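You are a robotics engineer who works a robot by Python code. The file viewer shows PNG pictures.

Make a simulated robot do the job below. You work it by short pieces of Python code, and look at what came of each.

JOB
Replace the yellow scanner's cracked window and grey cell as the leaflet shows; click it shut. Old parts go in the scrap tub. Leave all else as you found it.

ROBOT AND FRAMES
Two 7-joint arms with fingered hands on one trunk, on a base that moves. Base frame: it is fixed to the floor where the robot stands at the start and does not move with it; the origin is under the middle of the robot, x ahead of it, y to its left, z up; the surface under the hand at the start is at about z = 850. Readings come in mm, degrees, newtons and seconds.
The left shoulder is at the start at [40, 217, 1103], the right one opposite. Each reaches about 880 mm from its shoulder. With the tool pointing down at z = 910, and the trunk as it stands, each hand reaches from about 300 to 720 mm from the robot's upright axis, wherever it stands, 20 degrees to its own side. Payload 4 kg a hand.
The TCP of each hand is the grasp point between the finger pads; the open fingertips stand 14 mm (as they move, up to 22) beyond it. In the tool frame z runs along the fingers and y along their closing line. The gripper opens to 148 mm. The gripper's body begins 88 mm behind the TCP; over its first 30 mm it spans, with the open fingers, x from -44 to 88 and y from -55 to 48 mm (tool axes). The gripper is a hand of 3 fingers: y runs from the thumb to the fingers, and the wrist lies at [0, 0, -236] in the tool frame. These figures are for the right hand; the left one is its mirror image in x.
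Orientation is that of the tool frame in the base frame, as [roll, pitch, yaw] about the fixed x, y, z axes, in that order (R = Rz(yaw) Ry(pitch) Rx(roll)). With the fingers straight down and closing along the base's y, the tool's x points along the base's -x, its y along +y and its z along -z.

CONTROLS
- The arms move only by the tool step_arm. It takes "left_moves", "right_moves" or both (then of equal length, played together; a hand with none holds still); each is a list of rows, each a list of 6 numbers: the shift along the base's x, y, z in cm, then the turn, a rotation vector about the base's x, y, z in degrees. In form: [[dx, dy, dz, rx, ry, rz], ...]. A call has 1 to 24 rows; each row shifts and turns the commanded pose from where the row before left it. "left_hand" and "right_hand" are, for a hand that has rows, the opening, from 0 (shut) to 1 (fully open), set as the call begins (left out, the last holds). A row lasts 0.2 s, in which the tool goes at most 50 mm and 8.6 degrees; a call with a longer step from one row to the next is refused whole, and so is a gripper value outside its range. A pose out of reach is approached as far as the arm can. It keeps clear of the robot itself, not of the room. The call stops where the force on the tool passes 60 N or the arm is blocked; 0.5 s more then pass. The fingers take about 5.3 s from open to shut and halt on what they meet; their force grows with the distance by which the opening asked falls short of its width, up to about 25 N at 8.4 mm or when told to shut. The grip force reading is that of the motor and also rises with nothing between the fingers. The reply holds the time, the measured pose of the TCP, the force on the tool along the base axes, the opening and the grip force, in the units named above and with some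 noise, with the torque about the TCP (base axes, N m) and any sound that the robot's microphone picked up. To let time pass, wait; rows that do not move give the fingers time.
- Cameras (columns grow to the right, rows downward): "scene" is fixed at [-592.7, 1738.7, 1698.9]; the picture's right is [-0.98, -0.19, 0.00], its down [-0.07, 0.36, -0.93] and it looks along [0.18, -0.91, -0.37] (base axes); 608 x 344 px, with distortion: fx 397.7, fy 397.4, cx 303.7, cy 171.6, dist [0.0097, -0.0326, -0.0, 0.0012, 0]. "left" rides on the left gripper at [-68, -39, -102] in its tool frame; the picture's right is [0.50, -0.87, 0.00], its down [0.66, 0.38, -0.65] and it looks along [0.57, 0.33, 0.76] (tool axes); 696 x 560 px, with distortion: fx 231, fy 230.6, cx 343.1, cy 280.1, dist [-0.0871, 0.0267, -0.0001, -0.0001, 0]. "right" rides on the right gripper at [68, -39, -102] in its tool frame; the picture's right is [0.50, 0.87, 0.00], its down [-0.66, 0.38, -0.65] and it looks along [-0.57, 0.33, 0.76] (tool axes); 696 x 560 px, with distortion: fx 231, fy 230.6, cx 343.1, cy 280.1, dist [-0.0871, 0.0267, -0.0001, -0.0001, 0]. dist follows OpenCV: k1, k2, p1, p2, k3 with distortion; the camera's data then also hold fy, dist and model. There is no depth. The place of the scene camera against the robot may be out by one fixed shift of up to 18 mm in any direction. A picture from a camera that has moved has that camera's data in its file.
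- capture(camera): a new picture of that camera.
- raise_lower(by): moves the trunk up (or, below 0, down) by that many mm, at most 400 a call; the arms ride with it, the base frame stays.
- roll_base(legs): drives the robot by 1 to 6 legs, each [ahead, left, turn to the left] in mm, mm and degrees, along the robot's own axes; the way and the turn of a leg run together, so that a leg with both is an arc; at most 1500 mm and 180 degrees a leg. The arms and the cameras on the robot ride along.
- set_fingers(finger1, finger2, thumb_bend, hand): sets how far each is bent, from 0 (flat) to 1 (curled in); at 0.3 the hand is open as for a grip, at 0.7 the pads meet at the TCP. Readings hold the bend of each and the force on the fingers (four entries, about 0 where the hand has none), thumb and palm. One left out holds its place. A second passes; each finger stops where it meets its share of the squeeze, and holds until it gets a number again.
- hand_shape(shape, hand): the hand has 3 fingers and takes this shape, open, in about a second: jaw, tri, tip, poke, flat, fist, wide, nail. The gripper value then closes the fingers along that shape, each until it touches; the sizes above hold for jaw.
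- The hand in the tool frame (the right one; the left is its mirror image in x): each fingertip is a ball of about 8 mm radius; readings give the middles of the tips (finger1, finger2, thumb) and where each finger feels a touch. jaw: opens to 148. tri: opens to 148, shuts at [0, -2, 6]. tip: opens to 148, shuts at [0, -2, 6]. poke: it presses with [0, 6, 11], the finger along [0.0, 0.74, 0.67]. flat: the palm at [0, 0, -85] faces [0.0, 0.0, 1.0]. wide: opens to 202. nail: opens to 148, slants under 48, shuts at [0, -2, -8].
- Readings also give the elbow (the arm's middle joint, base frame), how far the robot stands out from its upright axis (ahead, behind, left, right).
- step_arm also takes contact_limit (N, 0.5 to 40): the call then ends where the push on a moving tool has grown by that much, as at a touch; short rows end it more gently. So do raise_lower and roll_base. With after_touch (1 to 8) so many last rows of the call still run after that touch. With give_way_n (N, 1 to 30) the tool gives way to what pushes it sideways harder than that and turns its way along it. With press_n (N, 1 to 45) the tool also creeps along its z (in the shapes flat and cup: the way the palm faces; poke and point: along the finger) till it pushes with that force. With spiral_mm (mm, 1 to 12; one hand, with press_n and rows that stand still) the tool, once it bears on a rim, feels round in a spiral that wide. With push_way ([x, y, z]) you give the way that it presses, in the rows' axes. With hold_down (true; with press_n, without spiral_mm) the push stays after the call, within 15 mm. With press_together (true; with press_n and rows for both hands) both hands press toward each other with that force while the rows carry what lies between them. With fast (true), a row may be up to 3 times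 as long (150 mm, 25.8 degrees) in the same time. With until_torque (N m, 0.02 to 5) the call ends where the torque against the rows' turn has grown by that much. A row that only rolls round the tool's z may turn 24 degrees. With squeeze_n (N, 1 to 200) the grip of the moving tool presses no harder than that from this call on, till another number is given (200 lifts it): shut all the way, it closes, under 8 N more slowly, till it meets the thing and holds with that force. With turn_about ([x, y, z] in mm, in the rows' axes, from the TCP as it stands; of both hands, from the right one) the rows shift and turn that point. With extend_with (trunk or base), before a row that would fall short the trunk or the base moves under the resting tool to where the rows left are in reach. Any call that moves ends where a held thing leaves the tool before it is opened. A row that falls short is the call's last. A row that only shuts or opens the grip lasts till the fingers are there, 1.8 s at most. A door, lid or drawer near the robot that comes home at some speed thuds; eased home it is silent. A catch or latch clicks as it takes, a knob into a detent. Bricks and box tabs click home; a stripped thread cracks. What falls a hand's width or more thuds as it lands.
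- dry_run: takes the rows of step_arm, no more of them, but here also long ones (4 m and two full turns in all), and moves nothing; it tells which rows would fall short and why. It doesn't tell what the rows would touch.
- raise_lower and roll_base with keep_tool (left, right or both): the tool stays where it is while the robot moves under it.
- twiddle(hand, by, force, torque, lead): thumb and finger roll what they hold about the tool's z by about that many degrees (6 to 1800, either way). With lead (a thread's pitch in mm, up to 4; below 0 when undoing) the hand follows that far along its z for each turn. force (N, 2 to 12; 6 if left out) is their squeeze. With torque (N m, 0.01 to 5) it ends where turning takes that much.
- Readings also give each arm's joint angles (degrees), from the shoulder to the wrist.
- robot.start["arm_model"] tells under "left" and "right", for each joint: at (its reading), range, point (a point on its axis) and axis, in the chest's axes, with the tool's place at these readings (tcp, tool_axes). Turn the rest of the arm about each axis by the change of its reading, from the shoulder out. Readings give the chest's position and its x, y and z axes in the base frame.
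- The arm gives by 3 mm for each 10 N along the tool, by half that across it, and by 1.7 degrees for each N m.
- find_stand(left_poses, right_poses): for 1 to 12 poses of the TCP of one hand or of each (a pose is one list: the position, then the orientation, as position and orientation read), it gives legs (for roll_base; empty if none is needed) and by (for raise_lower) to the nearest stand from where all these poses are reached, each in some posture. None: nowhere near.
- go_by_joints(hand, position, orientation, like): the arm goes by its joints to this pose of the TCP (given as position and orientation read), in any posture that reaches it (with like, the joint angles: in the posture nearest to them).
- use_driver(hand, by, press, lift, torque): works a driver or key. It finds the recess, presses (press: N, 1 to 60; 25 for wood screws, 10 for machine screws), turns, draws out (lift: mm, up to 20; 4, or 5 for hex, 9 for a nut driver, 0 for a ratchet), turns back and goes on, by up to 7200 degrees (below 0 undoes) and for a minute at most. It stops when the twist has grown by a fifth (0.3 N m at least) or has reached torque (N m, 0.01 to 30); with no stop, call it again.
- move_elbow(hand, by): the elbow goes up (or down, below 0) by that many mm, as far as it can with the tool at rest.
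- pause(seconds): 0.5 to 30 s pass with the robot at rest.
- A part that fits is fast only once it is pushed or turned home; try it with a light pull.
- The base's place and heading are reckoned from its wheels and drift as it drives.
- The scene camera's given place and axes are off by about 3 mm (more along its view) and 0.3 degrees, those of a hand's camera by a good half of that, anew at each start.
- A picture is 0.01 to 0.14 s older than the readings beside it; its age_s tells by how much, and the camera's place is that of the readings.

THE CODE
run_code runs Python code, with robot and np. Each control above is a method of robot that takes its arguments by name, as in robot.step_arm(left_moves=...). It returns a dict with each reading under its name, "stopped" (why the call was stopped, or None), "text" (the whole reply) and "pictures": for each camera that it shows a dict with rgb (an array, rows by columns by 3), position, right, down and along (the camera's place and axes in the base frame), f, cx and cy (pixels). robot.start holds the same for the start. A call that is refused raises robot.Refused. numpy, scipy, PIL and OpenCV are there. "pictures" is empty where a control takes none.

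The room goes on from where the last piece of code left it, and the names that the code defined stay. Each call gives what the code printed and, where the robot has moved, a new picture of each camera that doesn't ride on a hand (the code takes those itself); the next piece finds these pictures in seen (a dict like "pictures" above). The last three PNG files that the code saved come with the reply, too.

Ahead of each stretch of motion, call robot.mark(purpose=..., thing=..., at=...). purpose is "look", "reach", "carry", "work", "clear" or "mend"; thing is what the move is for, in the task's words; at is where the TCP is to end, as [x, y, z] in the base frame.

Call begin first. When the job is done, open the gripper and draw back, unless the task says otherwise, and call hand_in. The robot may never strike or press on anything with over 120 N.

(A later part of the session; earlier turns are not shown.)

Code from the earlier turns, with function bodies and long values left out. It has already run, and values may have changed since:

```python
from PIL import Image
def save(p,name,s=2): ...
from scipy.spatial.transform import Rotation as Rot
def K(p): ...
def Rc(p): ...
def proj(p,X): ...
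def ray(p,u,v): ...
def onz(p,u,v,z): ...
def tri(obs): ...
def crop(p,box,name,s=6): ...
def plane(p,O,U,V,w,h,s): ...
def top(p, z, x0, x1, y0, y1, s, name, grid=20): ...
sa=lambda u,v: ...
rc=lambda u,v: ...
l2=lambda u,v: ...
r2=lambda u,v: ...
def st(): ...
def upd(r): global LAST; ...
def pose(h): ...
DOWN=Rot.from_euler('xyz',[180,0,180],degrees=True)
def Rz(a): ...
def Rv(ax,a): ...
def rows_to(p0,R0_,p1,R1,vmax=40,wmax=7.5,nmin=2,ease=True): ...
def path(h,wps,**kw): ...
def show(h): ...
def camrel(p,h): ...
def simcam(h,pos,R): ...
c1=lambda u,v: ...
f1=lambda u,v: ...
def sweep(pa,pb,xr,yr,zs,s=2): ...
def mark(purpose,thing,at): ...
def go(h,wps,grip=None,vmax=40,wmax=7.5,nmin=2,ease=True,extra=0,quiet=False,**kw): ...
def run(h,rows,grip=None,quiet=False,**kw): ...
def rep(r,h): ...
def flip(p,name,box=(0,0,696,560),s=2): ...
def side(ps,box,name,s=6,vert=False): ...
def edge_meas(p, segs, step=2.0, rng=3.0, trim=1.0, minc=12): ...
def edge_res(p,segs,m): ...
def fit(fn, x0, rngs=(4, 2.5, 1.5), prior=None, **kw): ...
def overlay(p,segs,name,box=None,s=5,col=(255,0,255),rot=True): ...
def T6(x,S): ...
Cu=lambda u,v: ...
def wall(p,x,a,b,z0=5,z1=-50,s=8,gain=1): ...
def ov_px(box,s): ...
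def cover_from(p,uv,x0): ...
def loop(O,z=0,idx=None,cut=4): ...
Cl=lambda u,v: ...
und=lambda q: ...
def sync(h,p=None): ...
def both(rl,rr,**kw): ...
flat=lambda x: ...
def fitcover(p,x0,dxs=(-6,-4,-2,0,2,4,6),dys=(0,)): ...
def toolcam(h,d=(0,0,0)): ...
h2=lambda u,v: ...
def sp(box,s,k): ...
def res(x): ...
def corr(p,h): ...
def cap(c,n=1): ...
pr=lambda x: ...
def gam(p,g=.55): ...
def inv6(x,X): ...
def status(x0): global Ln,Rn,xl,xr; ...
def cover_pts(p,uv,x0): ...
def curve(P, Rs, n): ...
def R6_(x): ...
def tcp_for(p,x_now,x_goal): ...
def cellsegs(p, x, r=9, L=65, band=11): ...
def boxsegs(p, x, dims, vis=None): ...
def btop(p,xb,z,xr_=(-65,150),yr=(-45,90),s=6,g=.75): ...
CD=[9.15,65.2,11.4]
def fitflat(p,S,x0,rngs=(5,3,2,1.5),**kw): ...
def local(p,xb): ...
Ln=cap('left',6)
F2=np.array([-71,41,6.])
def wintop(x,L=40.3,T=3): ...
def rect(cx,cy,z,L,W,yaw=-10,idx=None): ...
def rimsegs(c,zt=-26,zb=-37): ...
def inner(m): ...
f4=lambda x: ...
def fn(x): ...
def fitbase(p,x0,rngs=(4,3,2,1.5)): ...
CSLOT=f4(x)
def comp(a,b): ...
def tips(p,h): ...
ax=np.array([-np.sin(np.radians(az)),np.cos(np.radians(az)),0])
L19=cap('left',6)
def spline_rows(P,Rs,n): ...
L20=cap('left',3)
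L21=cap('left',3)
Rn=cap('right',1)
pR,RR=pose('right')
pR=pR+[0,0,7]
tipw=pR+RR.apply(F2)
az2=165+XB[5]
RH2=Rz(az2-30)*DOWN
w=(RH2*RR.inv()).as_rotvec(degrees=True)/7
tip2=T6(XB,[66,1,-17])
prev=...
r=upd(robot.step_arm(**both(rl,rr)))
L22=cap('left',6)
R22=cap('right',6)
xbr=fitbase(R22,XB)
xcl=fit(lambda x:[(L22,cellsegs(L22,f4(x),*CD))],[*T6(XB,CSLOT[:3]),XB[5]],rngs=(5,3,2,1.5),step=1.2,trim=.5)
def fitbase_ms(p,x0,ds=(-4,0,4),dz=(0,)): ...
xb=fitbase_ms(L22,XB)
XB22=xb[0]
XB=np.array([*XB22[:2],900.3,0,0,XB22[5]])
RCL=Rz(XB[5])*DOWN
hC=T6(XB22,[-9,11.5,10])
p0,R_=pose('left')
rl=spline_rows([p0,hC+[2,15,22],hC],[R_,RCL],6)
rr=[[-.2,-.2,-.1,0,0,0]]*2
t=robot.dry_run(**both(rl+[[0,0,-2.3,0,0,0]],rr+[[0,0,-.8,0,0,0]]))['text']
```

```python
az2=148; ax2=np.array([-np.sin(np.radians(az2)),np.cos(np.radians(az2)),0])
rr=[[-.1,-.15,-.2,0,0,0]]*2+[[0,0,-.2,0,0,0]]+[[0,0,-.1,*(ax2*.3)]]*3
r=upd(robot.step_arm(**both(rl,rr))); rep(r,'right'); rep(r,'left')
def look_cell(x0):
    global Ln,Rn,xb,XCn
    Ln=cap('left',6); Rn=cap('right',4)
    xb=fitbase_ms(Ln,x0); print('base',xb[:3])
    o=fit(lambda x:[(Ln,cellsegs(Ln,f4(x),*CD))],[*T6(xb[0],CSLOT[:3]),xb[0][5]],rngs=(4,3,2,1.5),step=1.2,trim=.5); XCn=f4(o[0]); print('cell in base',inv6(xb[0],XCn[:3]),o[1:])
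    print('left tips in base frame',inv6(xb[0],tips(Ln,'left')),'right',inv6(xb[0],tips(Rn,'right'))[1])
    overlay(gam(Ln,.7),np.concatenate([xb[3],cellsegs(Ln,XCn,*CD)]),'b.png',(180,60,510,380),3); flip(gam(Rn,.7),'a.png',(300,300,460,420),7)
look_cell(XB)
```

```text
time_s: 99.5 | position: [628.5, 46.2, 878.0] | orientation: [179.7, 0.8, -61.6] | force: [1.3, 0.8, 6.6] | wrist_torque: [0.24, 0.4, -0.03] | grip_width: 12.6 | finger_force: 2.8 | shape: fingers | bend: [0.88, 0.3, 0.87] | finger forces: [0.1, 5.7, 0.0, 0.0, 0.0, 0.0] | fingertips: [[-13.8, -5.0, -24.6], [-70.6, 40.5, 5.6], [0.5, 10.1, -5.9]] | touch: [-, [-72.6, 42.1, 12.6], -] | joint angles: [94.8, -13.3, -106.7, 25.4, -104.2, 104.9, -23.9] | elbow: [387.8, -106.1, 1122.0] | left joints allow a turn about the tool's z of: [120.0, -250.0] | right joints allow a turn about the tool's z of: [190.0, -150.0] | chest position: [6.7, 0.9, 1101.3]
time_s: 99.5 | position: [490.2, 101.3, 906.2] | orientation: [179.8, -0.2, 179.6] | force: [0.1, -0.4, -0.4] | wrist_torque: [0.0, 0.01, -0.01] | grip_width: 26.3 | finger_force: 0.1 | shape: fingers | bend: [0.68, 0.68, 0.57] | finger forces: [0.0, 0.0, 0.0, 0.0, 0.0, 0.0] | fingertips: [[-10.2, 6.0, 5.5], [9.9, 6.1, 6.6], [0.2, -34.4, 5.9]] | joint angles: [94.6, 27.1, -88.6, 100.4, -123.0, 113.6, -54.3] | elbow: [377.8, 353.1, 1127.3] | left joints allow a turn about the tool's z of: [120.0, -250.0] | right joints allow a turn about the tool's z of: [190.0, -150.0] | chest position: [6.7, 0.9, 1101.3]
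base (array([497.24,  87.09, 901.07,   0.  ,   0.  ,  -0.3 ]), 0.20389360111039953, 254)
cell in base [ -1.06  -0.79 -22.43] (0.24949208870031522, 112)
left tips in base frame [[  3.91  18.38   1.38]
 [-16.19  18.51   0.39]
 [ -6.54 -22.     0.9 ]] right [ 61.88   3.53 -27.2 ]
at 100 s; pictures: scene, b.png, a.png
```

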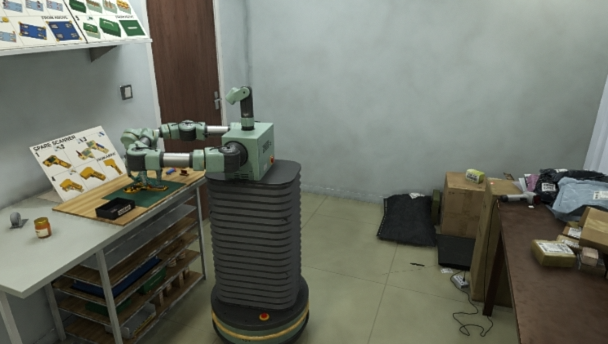

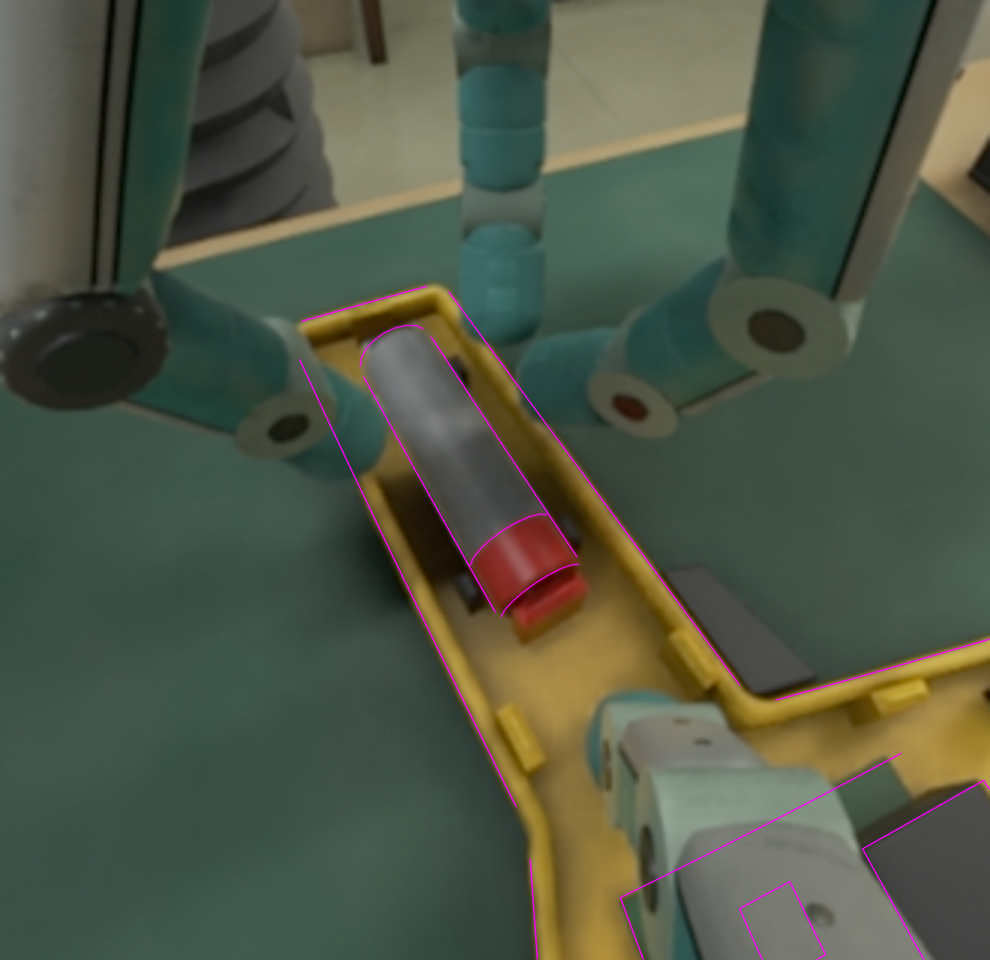

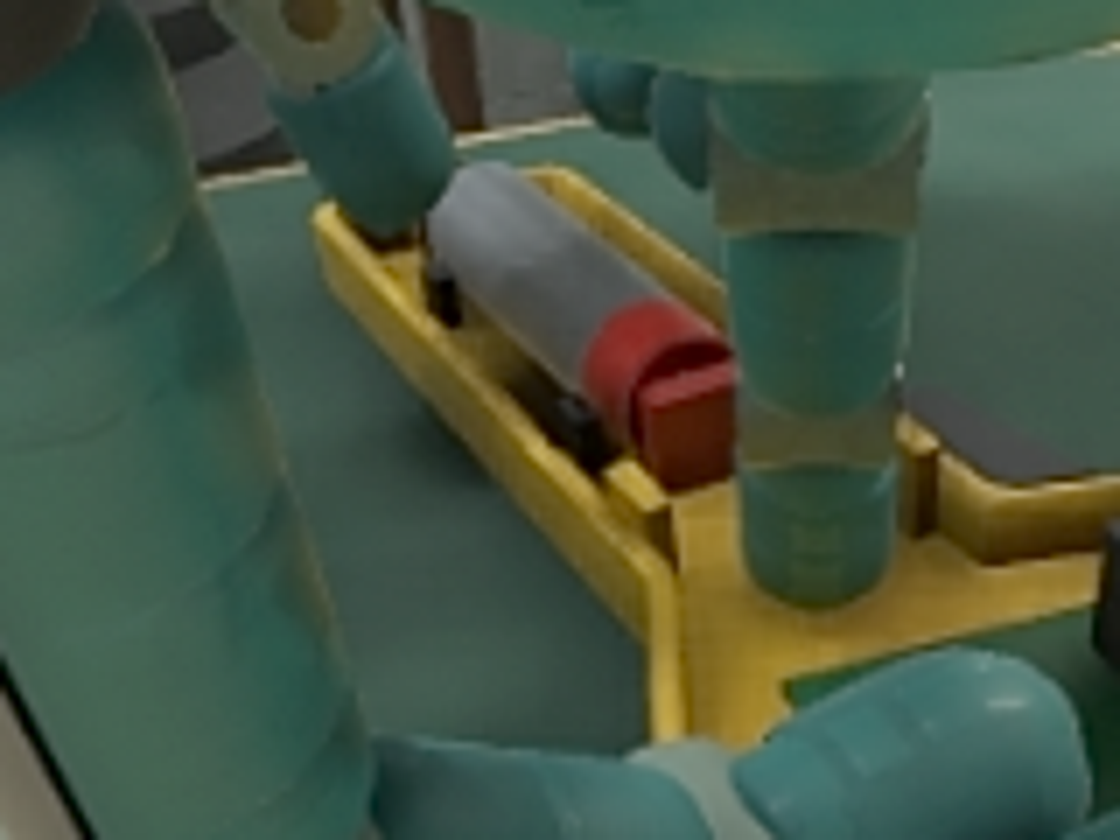

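```python
r=upd(robot.step_arm(**both([[0,-.1,-.4,0,0,0]]*2+[[0,-.03,-.3,0,0,0]]*2,[[-.02,0,-.1,*(ax2*.3)]]*4))); rep(r,'right'); rep(r,'left')
r=run('left',[[0,0,-.1,0,0,0]]*10,contact_limit=6)
look_cell(xb[0])
```

```text
time_s: 101.1 | position: [627.3, 44.2, 876.3] | orientation: [-179.9, 0.7, -61.9] | force: [2.5, 1.2, 11.7] | wrist_torque: [0.51, 0.8, -0.15] | grip_width: 12.6 | finger_force: 6.0 | shape: fingers | bend: [0.88, 0.28, 0.87] | finger forces: [0.0, 11.6, 0.0, 0.0, 0.0, 0.1] | fingertips: [[-13.8, -5.0, -24.6], [-72.0, 44.0, 4.6], [0.5, 10.1, -5.9]] | touch: [-, [-73.7, 43.6, 11.0], -] | joint angles: [95.2, -11.6, -106.3, 29.4, -104.3, 103.5, -20.9] | elbow: [392.9, -114.3, 1124.6] | left joints allow a turn about the tool's z of: [120.0, -250.0] | right joints allow a turn about the tool's z of: [190.0, -150.0] | chest position: [5.3, 0.8, 1102.5]
time_s: 101.1 | position: [490.2, 98.6, 891.5] | orientation: [179.8, -0.2, 179.6] | force: [-0.1, -0.7, -0.5] | wrist_torque: [0.0, -0.01, -0.02] | grip_width: 26.3 | finger_force: 0.0 | shape: fingers | bend: [0.68, 0.68, 0.57] | finger forces: [0.0, 0.0, 0.0, 0.1, 0.1, 0.0] | fingertips: [[-10.2, 6.0, 5.5], [9.9, 6.1, 6.6], [0.2, -34.4, 5.9]] | joint angles: [92.9, 26.9, -89.1, 100.6, -123.9, 112.2, -53.3] | elbow: [378.1, 354.7, 1119.3] | left joints allow a turn about the tool's z of: [120.0, -250.0] | right joints allow a turn about the tool's z of: [190.0, -150.0] | chest position: [5.3, 0.8, 1102.5]
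time_s: 103.2 | position: [490.9, 97.3, 890.1] | orientation: [179.8, -0.3, 179.6] | force: [-0.3, 1.6, 2.6] | wrist_torque: [-0.01, 0.03, 0.05] | grip_width: 25.8 | finger_force: 3.5 | shape: fingers | bend: [0.68, 0.68, 0.57] | finger forces: [1.9, 4.2, 0.0, 0.0, 0.0, 0.1] | fingertips: [[-10.2, 6.0, 5.5], [10.2, 4.7, 7.1], [0.2, -34.4, 5.9]] | touch: [[-11.1, 0.1, 11.2], [8.7, 6.3, 12.6], -] | joint angles: [92.8, 26.8, -89.2, 100.7, -123.9, 112.1, -53.0] | elbow: [378.2, 352.9, 1121.0] | left joints allow a turn about the tool's z of: [120.0, -250.0] | chest position: [5.6, 0.9, 1102.4] | stopped in row 7 (left hand): the force on the tool changed by as much as was asked; the commanded pose now lies on the row's line, as far along as the tool got
base (array([492.63,  91.9 , 898.84,   0.  ,   0.  ,  -0.2 ]), 0.32682235684376604, 151)
cell in base [  0.04  -3.55 -19.48] (0.378214668827035, 71)
left tips in base frame [[  6.22  11.67 -14.26]
 [-14.19  10.42 -15.78]
 [ -4.27 -28.7  -14.82]] right [ 58.38   1.35 -23.38]
at 103 s; pictures: scene, b.png, a.png
```

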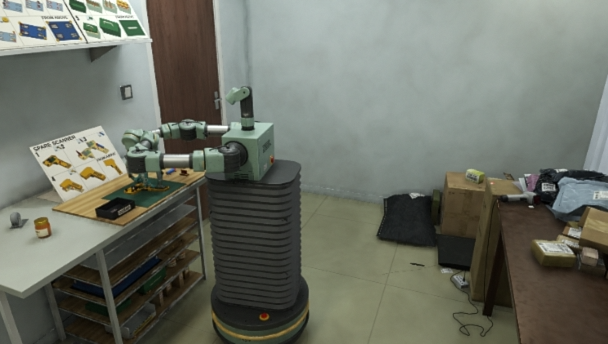

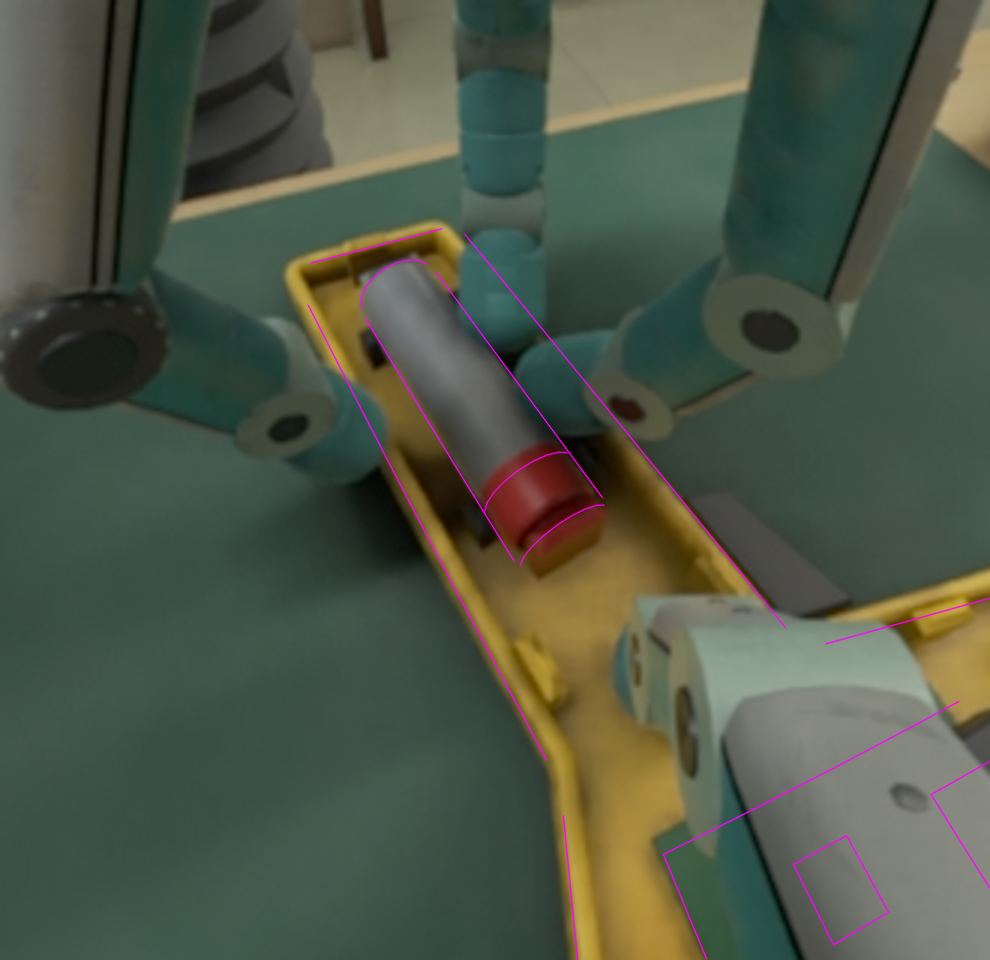

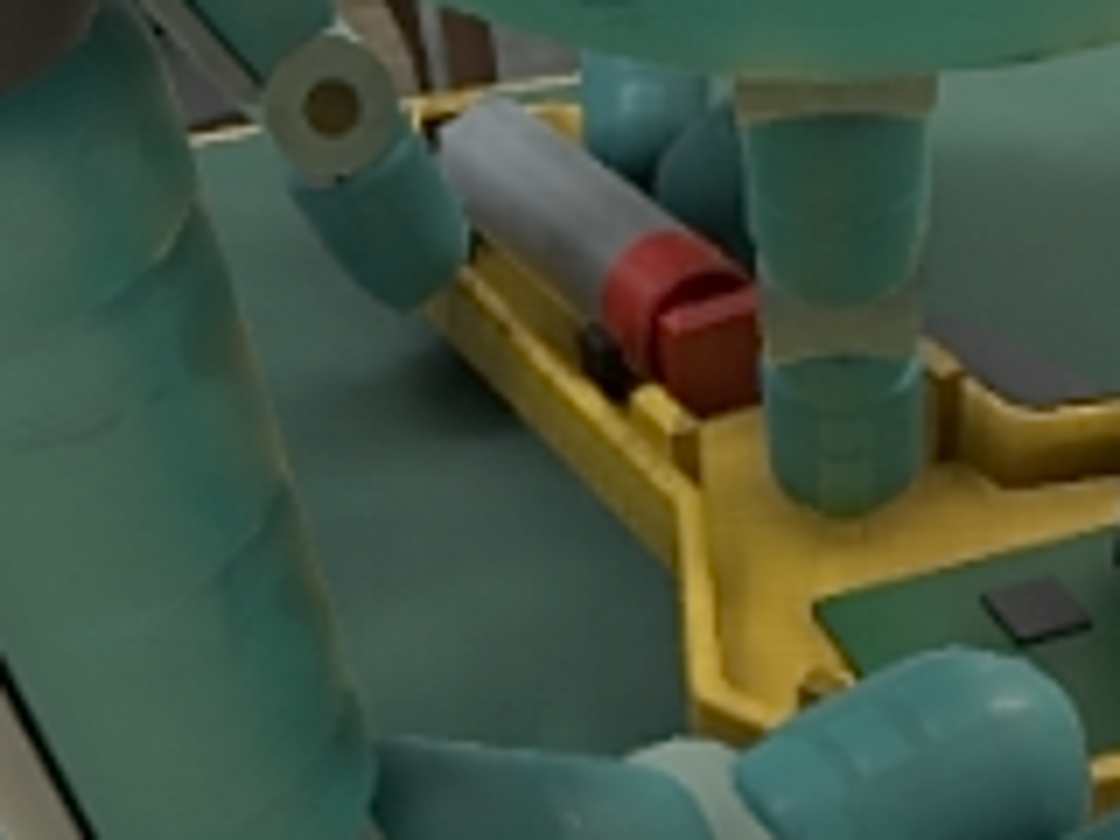

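```python
def fitbase_ms(p,x0,ds=(-6,-3,0,3,6),dz=(0,),dyaw=(0,)):
    best=None
    for dx in ds:
        for dy in ds:
          for z in dz:
           for w in dyaw:
            o=fitbase(p,np.array([x0[0]+dx,x0[1]+dy,900.4+z,0,0,x0[5]+w]))
            m=edge_meas(p,o[3],rng=1.5,step=1.5,trim=.5,minc=5); sc=(np.abs(edge_res(p,o[3],m))<.5).sum()
            if best is None or sc>best[0]: best=(sc,o)
    return best[1]
look_cell(np.array([493,88,900.4,0,0,-.3]))
```

```text
base (array([489.57,  90.23, 899.76,   0.  ,   0.  ,   0.92]), 0.27059603058772463, 207)
cell in base [ -1.4   -0.76 -24.91] (0.3458886587180305, 95)
left tips in base frame [[  9.53  13.17 -15.18]
 [-10.9   12.32 -16.7 ]
 [ -1.75 -26.99 -15.73]] right [ 61.48   1.83 -24.3 ]
at 103 s; pictures: b.png, a.png
```

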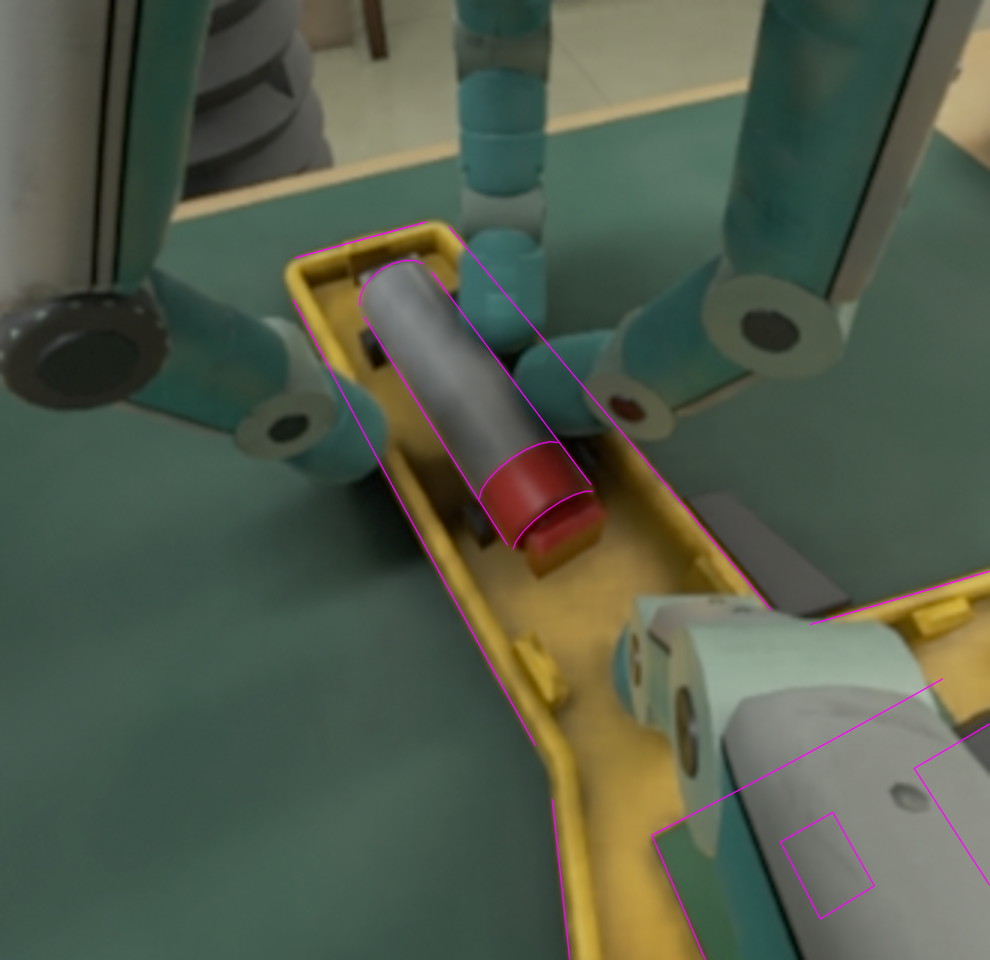

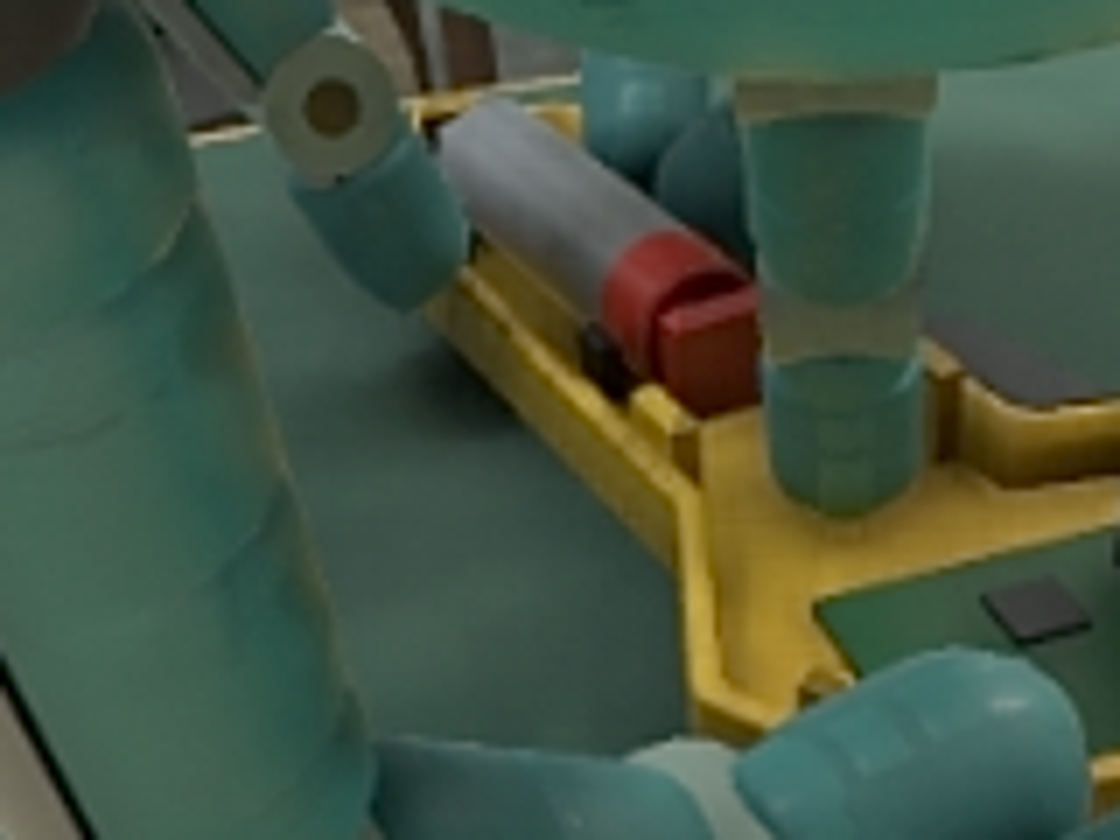

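```python
r=run('left',[[0,.12,0,0,0,.6],[0,.1,-.1,0,0,.6],[0,0,-.15,0,0,0],[0,0,-.15,0,0,0],[0,0,-.1,0,0,0],[0]*6,[0]*6])
mark('work','grey cell',pose('left')[0]+[0,0,30])
r=upd(robot.set_fingers(thumb_bend=.74,hand='left')); rep(r,'left'); rep(r,'right')
look_cell(xb[0])
```

```text
time_s: 105.2 | position: [490.6, 99.3, 889.6] | orientation: [179.9, 0.1, -178.8] | force: [2.5, 0.3, 14.1] | mean force: [1.55, -0.38, 12.77] | wrist_torque: [0.12, 0.05, -0.02] | grip_width: 24.0 | finger_force: 12.3 | shape: fingers | bend: [0.69, 0.68, 0.57] | finger forces: [10.3, 14.0, 0.1, 0.0, 0.0, 0.0] | fingertips: [[-7.8, 5.1, 7.9], [10.0, 5.2, 5.2], [0.2, -34.4, 5.9]] | touch: [[-8.8, 5.5, 12.8], [11.0, 5.8, 13.8], -] | joint angles: [92.6, 27.1, -89.0, 100.8, -124.2, 112.0, -51.7] | elbow: [378.7, 354.3, 1118.4] | left joints allow a turn about the tool's z of: [130.0, -250.0] | chest position: [5.3, 0.6, 1102.5]
time_s: 106.6 | position: [489.6, 99.4, 892.9] | orientation: [-179.1, 0.2, -179.0] | force: [-1.7, 2.2, 21.0] | mean force: [0.32, -2.18, 16.19] | wrist_torque: [-0.44, 0.03, -0.03] | grip_width: 18.1 | finger_force: 25.9 | shape: fingers | bend: [0.66, 0.67, 0.68] | finger forces: [9.3, 9.8, 0.0, 0.0, 32.7, 0.1] | fingertips: [[-11.6, 8.3, 9.3], [10.4, 7.6, 7.4], [0.1, -22.1, 12.2]] | touch: [[-12.8, 2.7, 17.8], [11.8, 2.9, 15.0], [0.3, -23.5, 19.2]] | joint angles: [92.5, 27.6, -88.3, 101.0, -123.8, 111.5, -51.8] | elbow: [376.4, 358.9, 1119.1] | chest position: [2.7, 1.2, 1101.8]
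time_s: 106.6 | position: [626.4, 43.6, 874.0] | orientation: [-179.7, -0.2, -61.4] | force: [-0.3, 0.2, 0.1] | mean force: [-0.03, 0.09, 0.01] | wrist_torque: [0.02, 0.02, 0.02] | grip_width: 12.6 | finger_force: 0.0 | shape: fingers | bend: [0.88, 0.23, 0.88] | finger forces: [0.0, 0.0, 0.1, 0.0, 0.0, 0.0] | fingertips: [[-13.8, -5.0, -24.6], [-80.2, 42.1, -2.1], [0.5, 10.1, -5.9]] | joint angles: [95.0, -11.5, -106.6, 30.2, -104.8, 102.8, -20.4] | elbow: [389.5, -118.5, 1124.5] | chest position: [2.7, 1.2, 1101.8]
base (array([490.52,  93.55, 900.61,   0.  ,   0.  ,   1.42]), 0.40132987860909364, 222)
cell in base [ -0.67  -1.82 -21.63] (0.19008358645405646, 81)
left tips in base frame [[ 11.12  12.81 -15.56]
 [-10.9   12.33 -13.76]
 [ -0.84 -17.53 -18.01]] right [ 60.24  -0.71 -26.1 ]
at 107 s; pictures: scene, b.png, a.png
```

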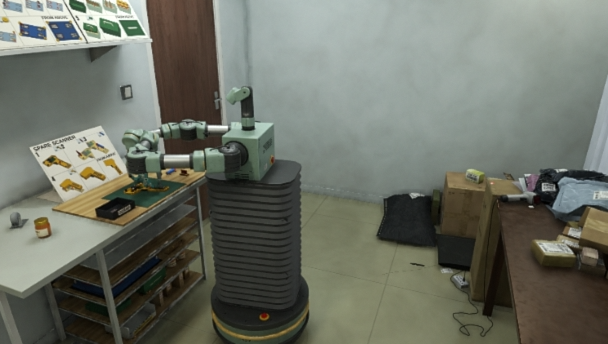

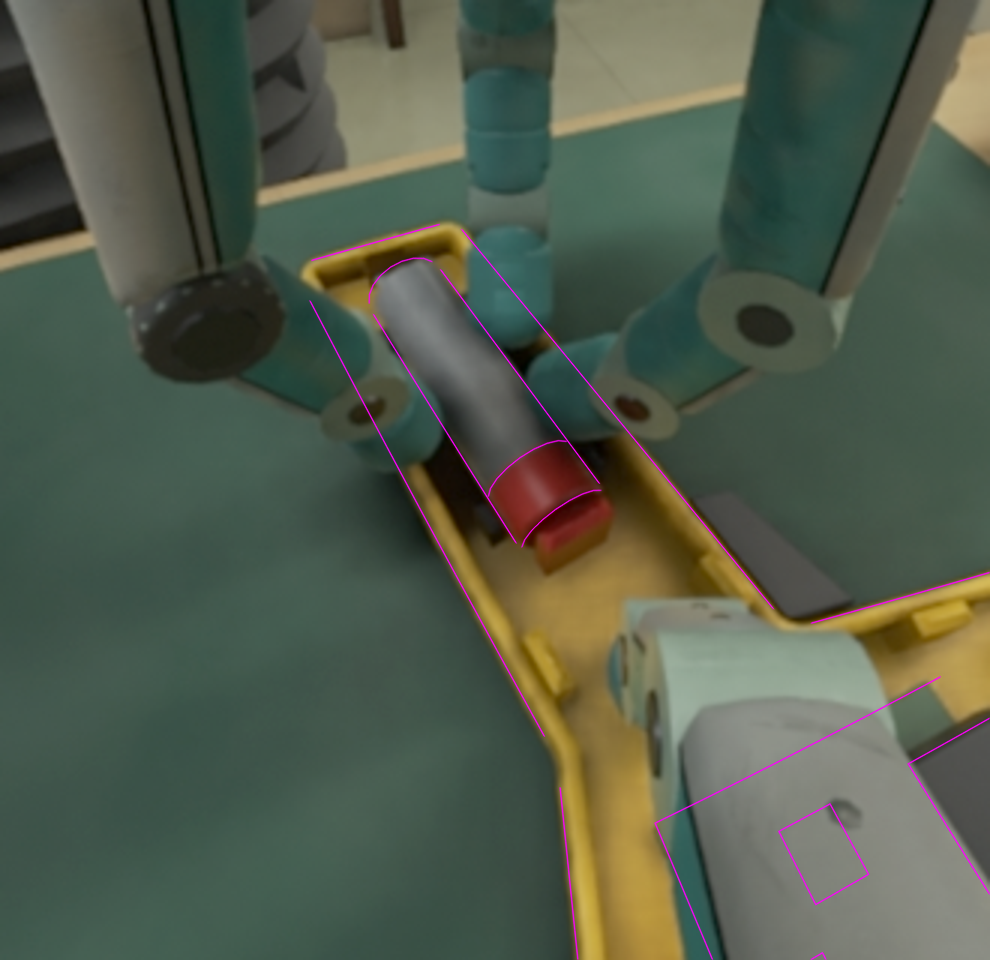

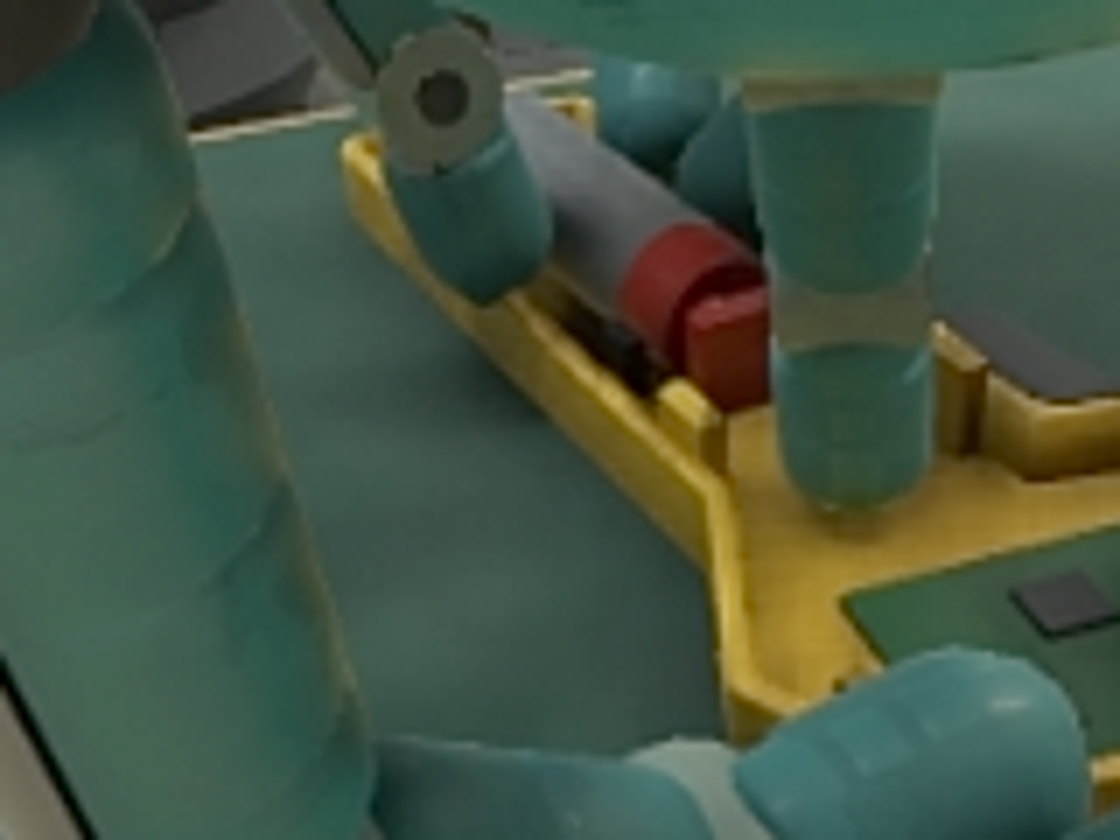

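```python
mark('mend','grey cell',pose('left')[0])
r=upd(robot.set_fingers(thumb_bend=.605,hand='left')); rep(r,'left')
r=upd(robot.step_arm(**both([[0,0,.4,0,0,0]]*3,[[0,0,.6,0,0,0]]*3))); rep(r,'left'); rep(r,'right')
r=upd(robot.hand_shape(shape='jaw',hand='right')); rep(r,'right')
look_cell(xb[0])
```

```text
time_s: 108.0 | position: [490.1, 95.8, 890.4] | orientation: [-180.0, 0.0, -179.0] | force: [1.4, -1.4, 13.5] | mean force: [0.35, 1.13, 13.77] | wrist_torque: [0.06, 0.03, 0.01] | grip_width: 31.8 | finger_force: 9.9 | shape: fingers | bend: [0.69, 0.67, 0.59] | finger forces: [8.2, 12.0, 0.0, 0.1, 0.0, 0.0] | fingertips: [[-7.0, 7.8, 7.2], [9.9, 7.8, 7.3], [0.3, -39.0, 10.6]] | touch: [[-6.6, 7.2, 12.3], [9.8, 9.0, 12.8], -] | joint angles: [92.5, 27.0, -88.9, 100.8, -124.2, 111.9, -51.7] | elbow: [379.7, 356.6, 1117.8] | chest position: [4.8, -0.5, 1101.1]
time_s: 109.1 | position: [489.8, 100.8, 894.9] | orientation: [179.9, -0.3, -179.0] | force: [-0.9, 0.9, -0.3] | wrist_torque: [0.0, 0.0, -0.03] | grip_width: 28.3 | finger_force: 0.0 | shape: fingers | bend: [0.67, 0.71, 0.59] | finger forces: [0.1, 0.0, 0.0, 0.0, 0.0, 0.0] | fingertips: [[-15.2, 2.2, 4.6], [7.8, 0.8, 4.0], [0.3, -39.0, 10.6]] | joint angles: [93.2, 27.3, -89.0, 100.8, -123.5, 112.4, -52.1] | elbow: [377.3, 355.5, 1122.3] | left joints allow a turn about the tool's z of: [120.0, -250.0] | right joints allow a turn about the tool's z of: [190.0, -150.0] | chest position: [6.0, 1.7, 1102.9] | stopped in row 3 (left hand): the held thing left the tool; the commanded pose is now the measured one
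time_s: 109.1 | position: [628.7, 42.7, 891.2] | orientation: [-179.7, -0.4, -61.4] | force: [0.3, -0.2, 0.7] | wrist_torque: [-0.02, 0.01, -0.02] | grip_width: 12.6 | finger_force: 0.0 | shape: fingers | bend: [0.88, 0.23, 0.88] | finger forces: [0.0, 0.0, 0.1, 0.0, 0.1, 0.0] | fingertips: [[-13.8, -5.0, -24.6], [-80.2, 42.1, -2.1], [0.5, 10.1, -5.9]] | joint angles: [97.0, -11.4, -106.7, 30.5, -104.4, 104.6, -21.1] | elbow: [389.4, -116.3, 1137.1] | left joints allow a turn about the tool's z of: [120.0, -250.0] | right joints allow a turn about the tool's z of: [190.0, -150.0] | chest position: [6.0, 1.7, 1102.9] | stopped in row 3 (left hand): the held thing left the tool; the commanded pose is now the measured one
time_s: 110.1 | position: [628.7, 42.6, 891.0] | orientation: [-179.7, -0.4, -61.4] | force: [-0.9, 0.0, 0.3] | wrist_torque: [0.01, 0.0, 0.02] | grip_width: 118.0 | finger_force: 0.0 | shape: jaw | bend: [0.37, 0.37, 0.37] | finger forces: [0.1, 0.0, 0.0, 0.0, 0.0, 0.0] | fingertips: [[59.0, 33.9, 7.7], [-61.4, 34.8, 5.7], [0.2, -73.2, 6.0]] | joint angles: [97.0, -11.4, -106.7, 30.5, -104.4, 104.6, -21.1] | elbow: [389.4, -116.3, 1137.1] | chest position: [6.2, 1.6, 1102.9]
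base (array([490.96,  87.09, 900.31,   0.  ,   0.  ,   3.77]), 0.2330524919882891, 208)
cell in base [ -1.23  -0.53 -24.19] (0.2527530490468711, 81)
left tips in base frame [[ 10.93  18.9  -11.23]
 [-10.2   18.62 -11.  ]
 [ -2.7  -14.68 -11.15]] right [ 76.13 -11.29 -14.95]
at 110 s; pictures: scene, b.png, a.png
```

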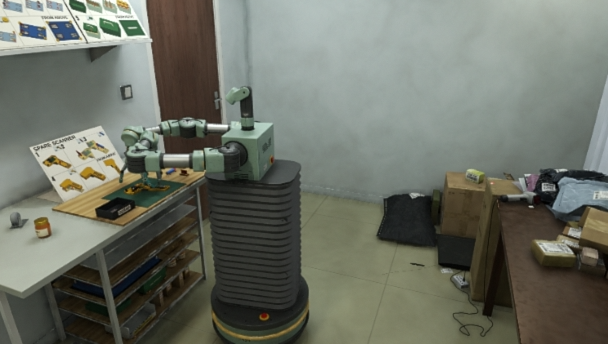

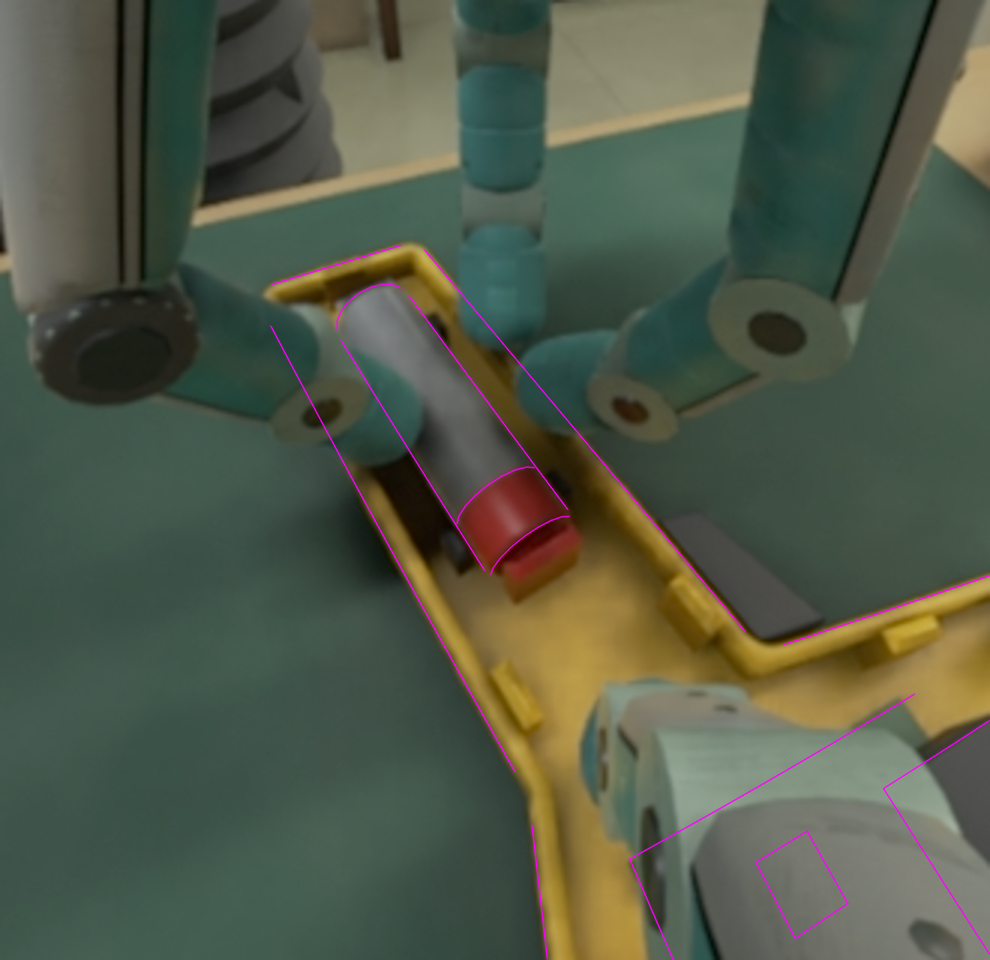

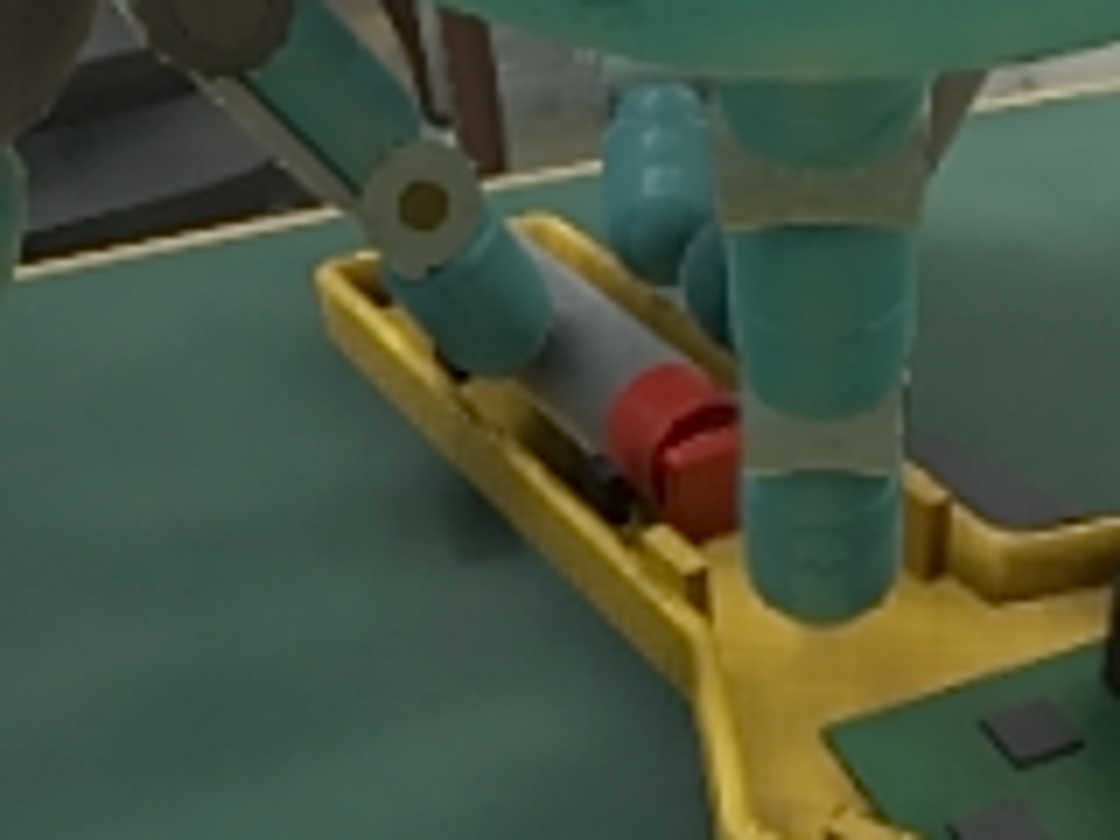

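```python
sync('right',Rn); pR,RR=pose('right'); XB=xb[0].copy()
RH3=Rv(ax2,2.8)*RR
mark('work',"scanner's lower shell",T6(XB,[67,-4,-27])-RH3.apply(F2))
r=go('right',[(T6(XB,[67,-4,-26])-RH3.apply(F2),RH3)],nmin=5,ease=False)
r=run('right',[[.06,-.025,-.16,*(ax2*.4)]]*6+[[0]*6]*2); rep(r,'left')
look_cell(XB)
```

```text
time_s: 112.3 | position: [627.8, 43.4, 884.8] | orientation: [-178.2, -2.6, -61.4] | force: [0.6, -0.9, 1.3] | wrist_torque: [0.03, 0.0, 0.04] | grip_width: 147.9 | finger_force: 0.1 | shape: jaw | bend: [0.3, 0.3, 0.3] | finger forces: [0.0, 0.3, 0.0, 0.0, 0.0, 0.1] | fingertips: [[70.9, 40.9, 6.7], [-71.0, 42.3, 6.0], [-0.1, -82.4, 6.3]] | touch: [-, [-71.1, 41.1, 12.8], -] | joint angles: [97.2, -9.4, -106.5, 37.5, -106.1, 101.0, -14.4] | elbow: [392.0, -127.5, 1139.1] | right joints allow a turn about the tool's z of: [190.0, -150.0] | chest position: [6.1, 1.6, 1102.9]
time_s: 114.4 | position: [627.5, 42.1, 882.5] | orientation: [-178.1, -2.7, -61.8] | force: [3.5, -0.6, 16.0] | mean force: [3.01, -0.97, 15.15] | wrist_torque: [0.65, 1.13, -0.06] | grip_width: 147.7 | finger_force: 0.0 | shape: jaw | bend: [0.3, 0.29, 0.3] | finger forces: [0.0, 15.1, 0.0, 0.0, 0.1, 0.0] | fingertips: [[70.9, 40.9, 6.7], [-72.6, 41.2, 4.6], [-0.1, -82.4, 6.3]] | touch: [-, [-76.3, 45.5, 11.0], -] | joint angles: [96.9, -9.3, -106.6, 37.4, -106.1, 100.7, -14.0] | elbow: [394.6, -127.2, 1135.6] | right joints allow a turn about the tool's z of: [190.0, -160.0] | chest position: [5.8, 0.7, 1101.9]
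time_s: 114.4 | position: [489.4, 100.7, 895.3] | orientation: [179.9, -0.2, -179.0] | force: [-0.1, -0.4, 0.1] | mean force: [-0.19, -0.22, -0.06] | wrist_torque: [0.0, 0.0, -0.04] | grip_width: 19.1 | finger_force: 0.1 | shape: fingers | bend: [0.68, 0.68, 0.6] | finger forces: [0.1, 0.0, 0.1, 0.0, 0.0, 0.0] | fingertips: [[-11.6, 6.0, 5.8], [9.5, 4.7, 5.7], [0.4, -28.2, 5.7]] | joint angles: [93.2, 27.3, -89.0, 100.7, -123.5, 112.4, -52.2] | elbow: [378.8, 357.0, 1120.3] | right joints allow a turn about the tool's z of: [190.0, -160.0] | chest position: [5.8, 0.7, 1101.9]
base (array([491.13,  87.98, 900.67,   0.  ,   0.  ,   3.67]), 0.2963196627542668, 257)
cell in base [ -0.96  -1.07 -23.01] (0.18890829562971273, 84)
left tips in base frame [[ 10.41  18.63 -10.28]
 [-10.72  18.35 -10.08]
 [ -3.21 -14.95 -10.27]] right [ 65.73  -4.38 -27.55]
at 114 s; pictures: scene, b.png, a.png
```

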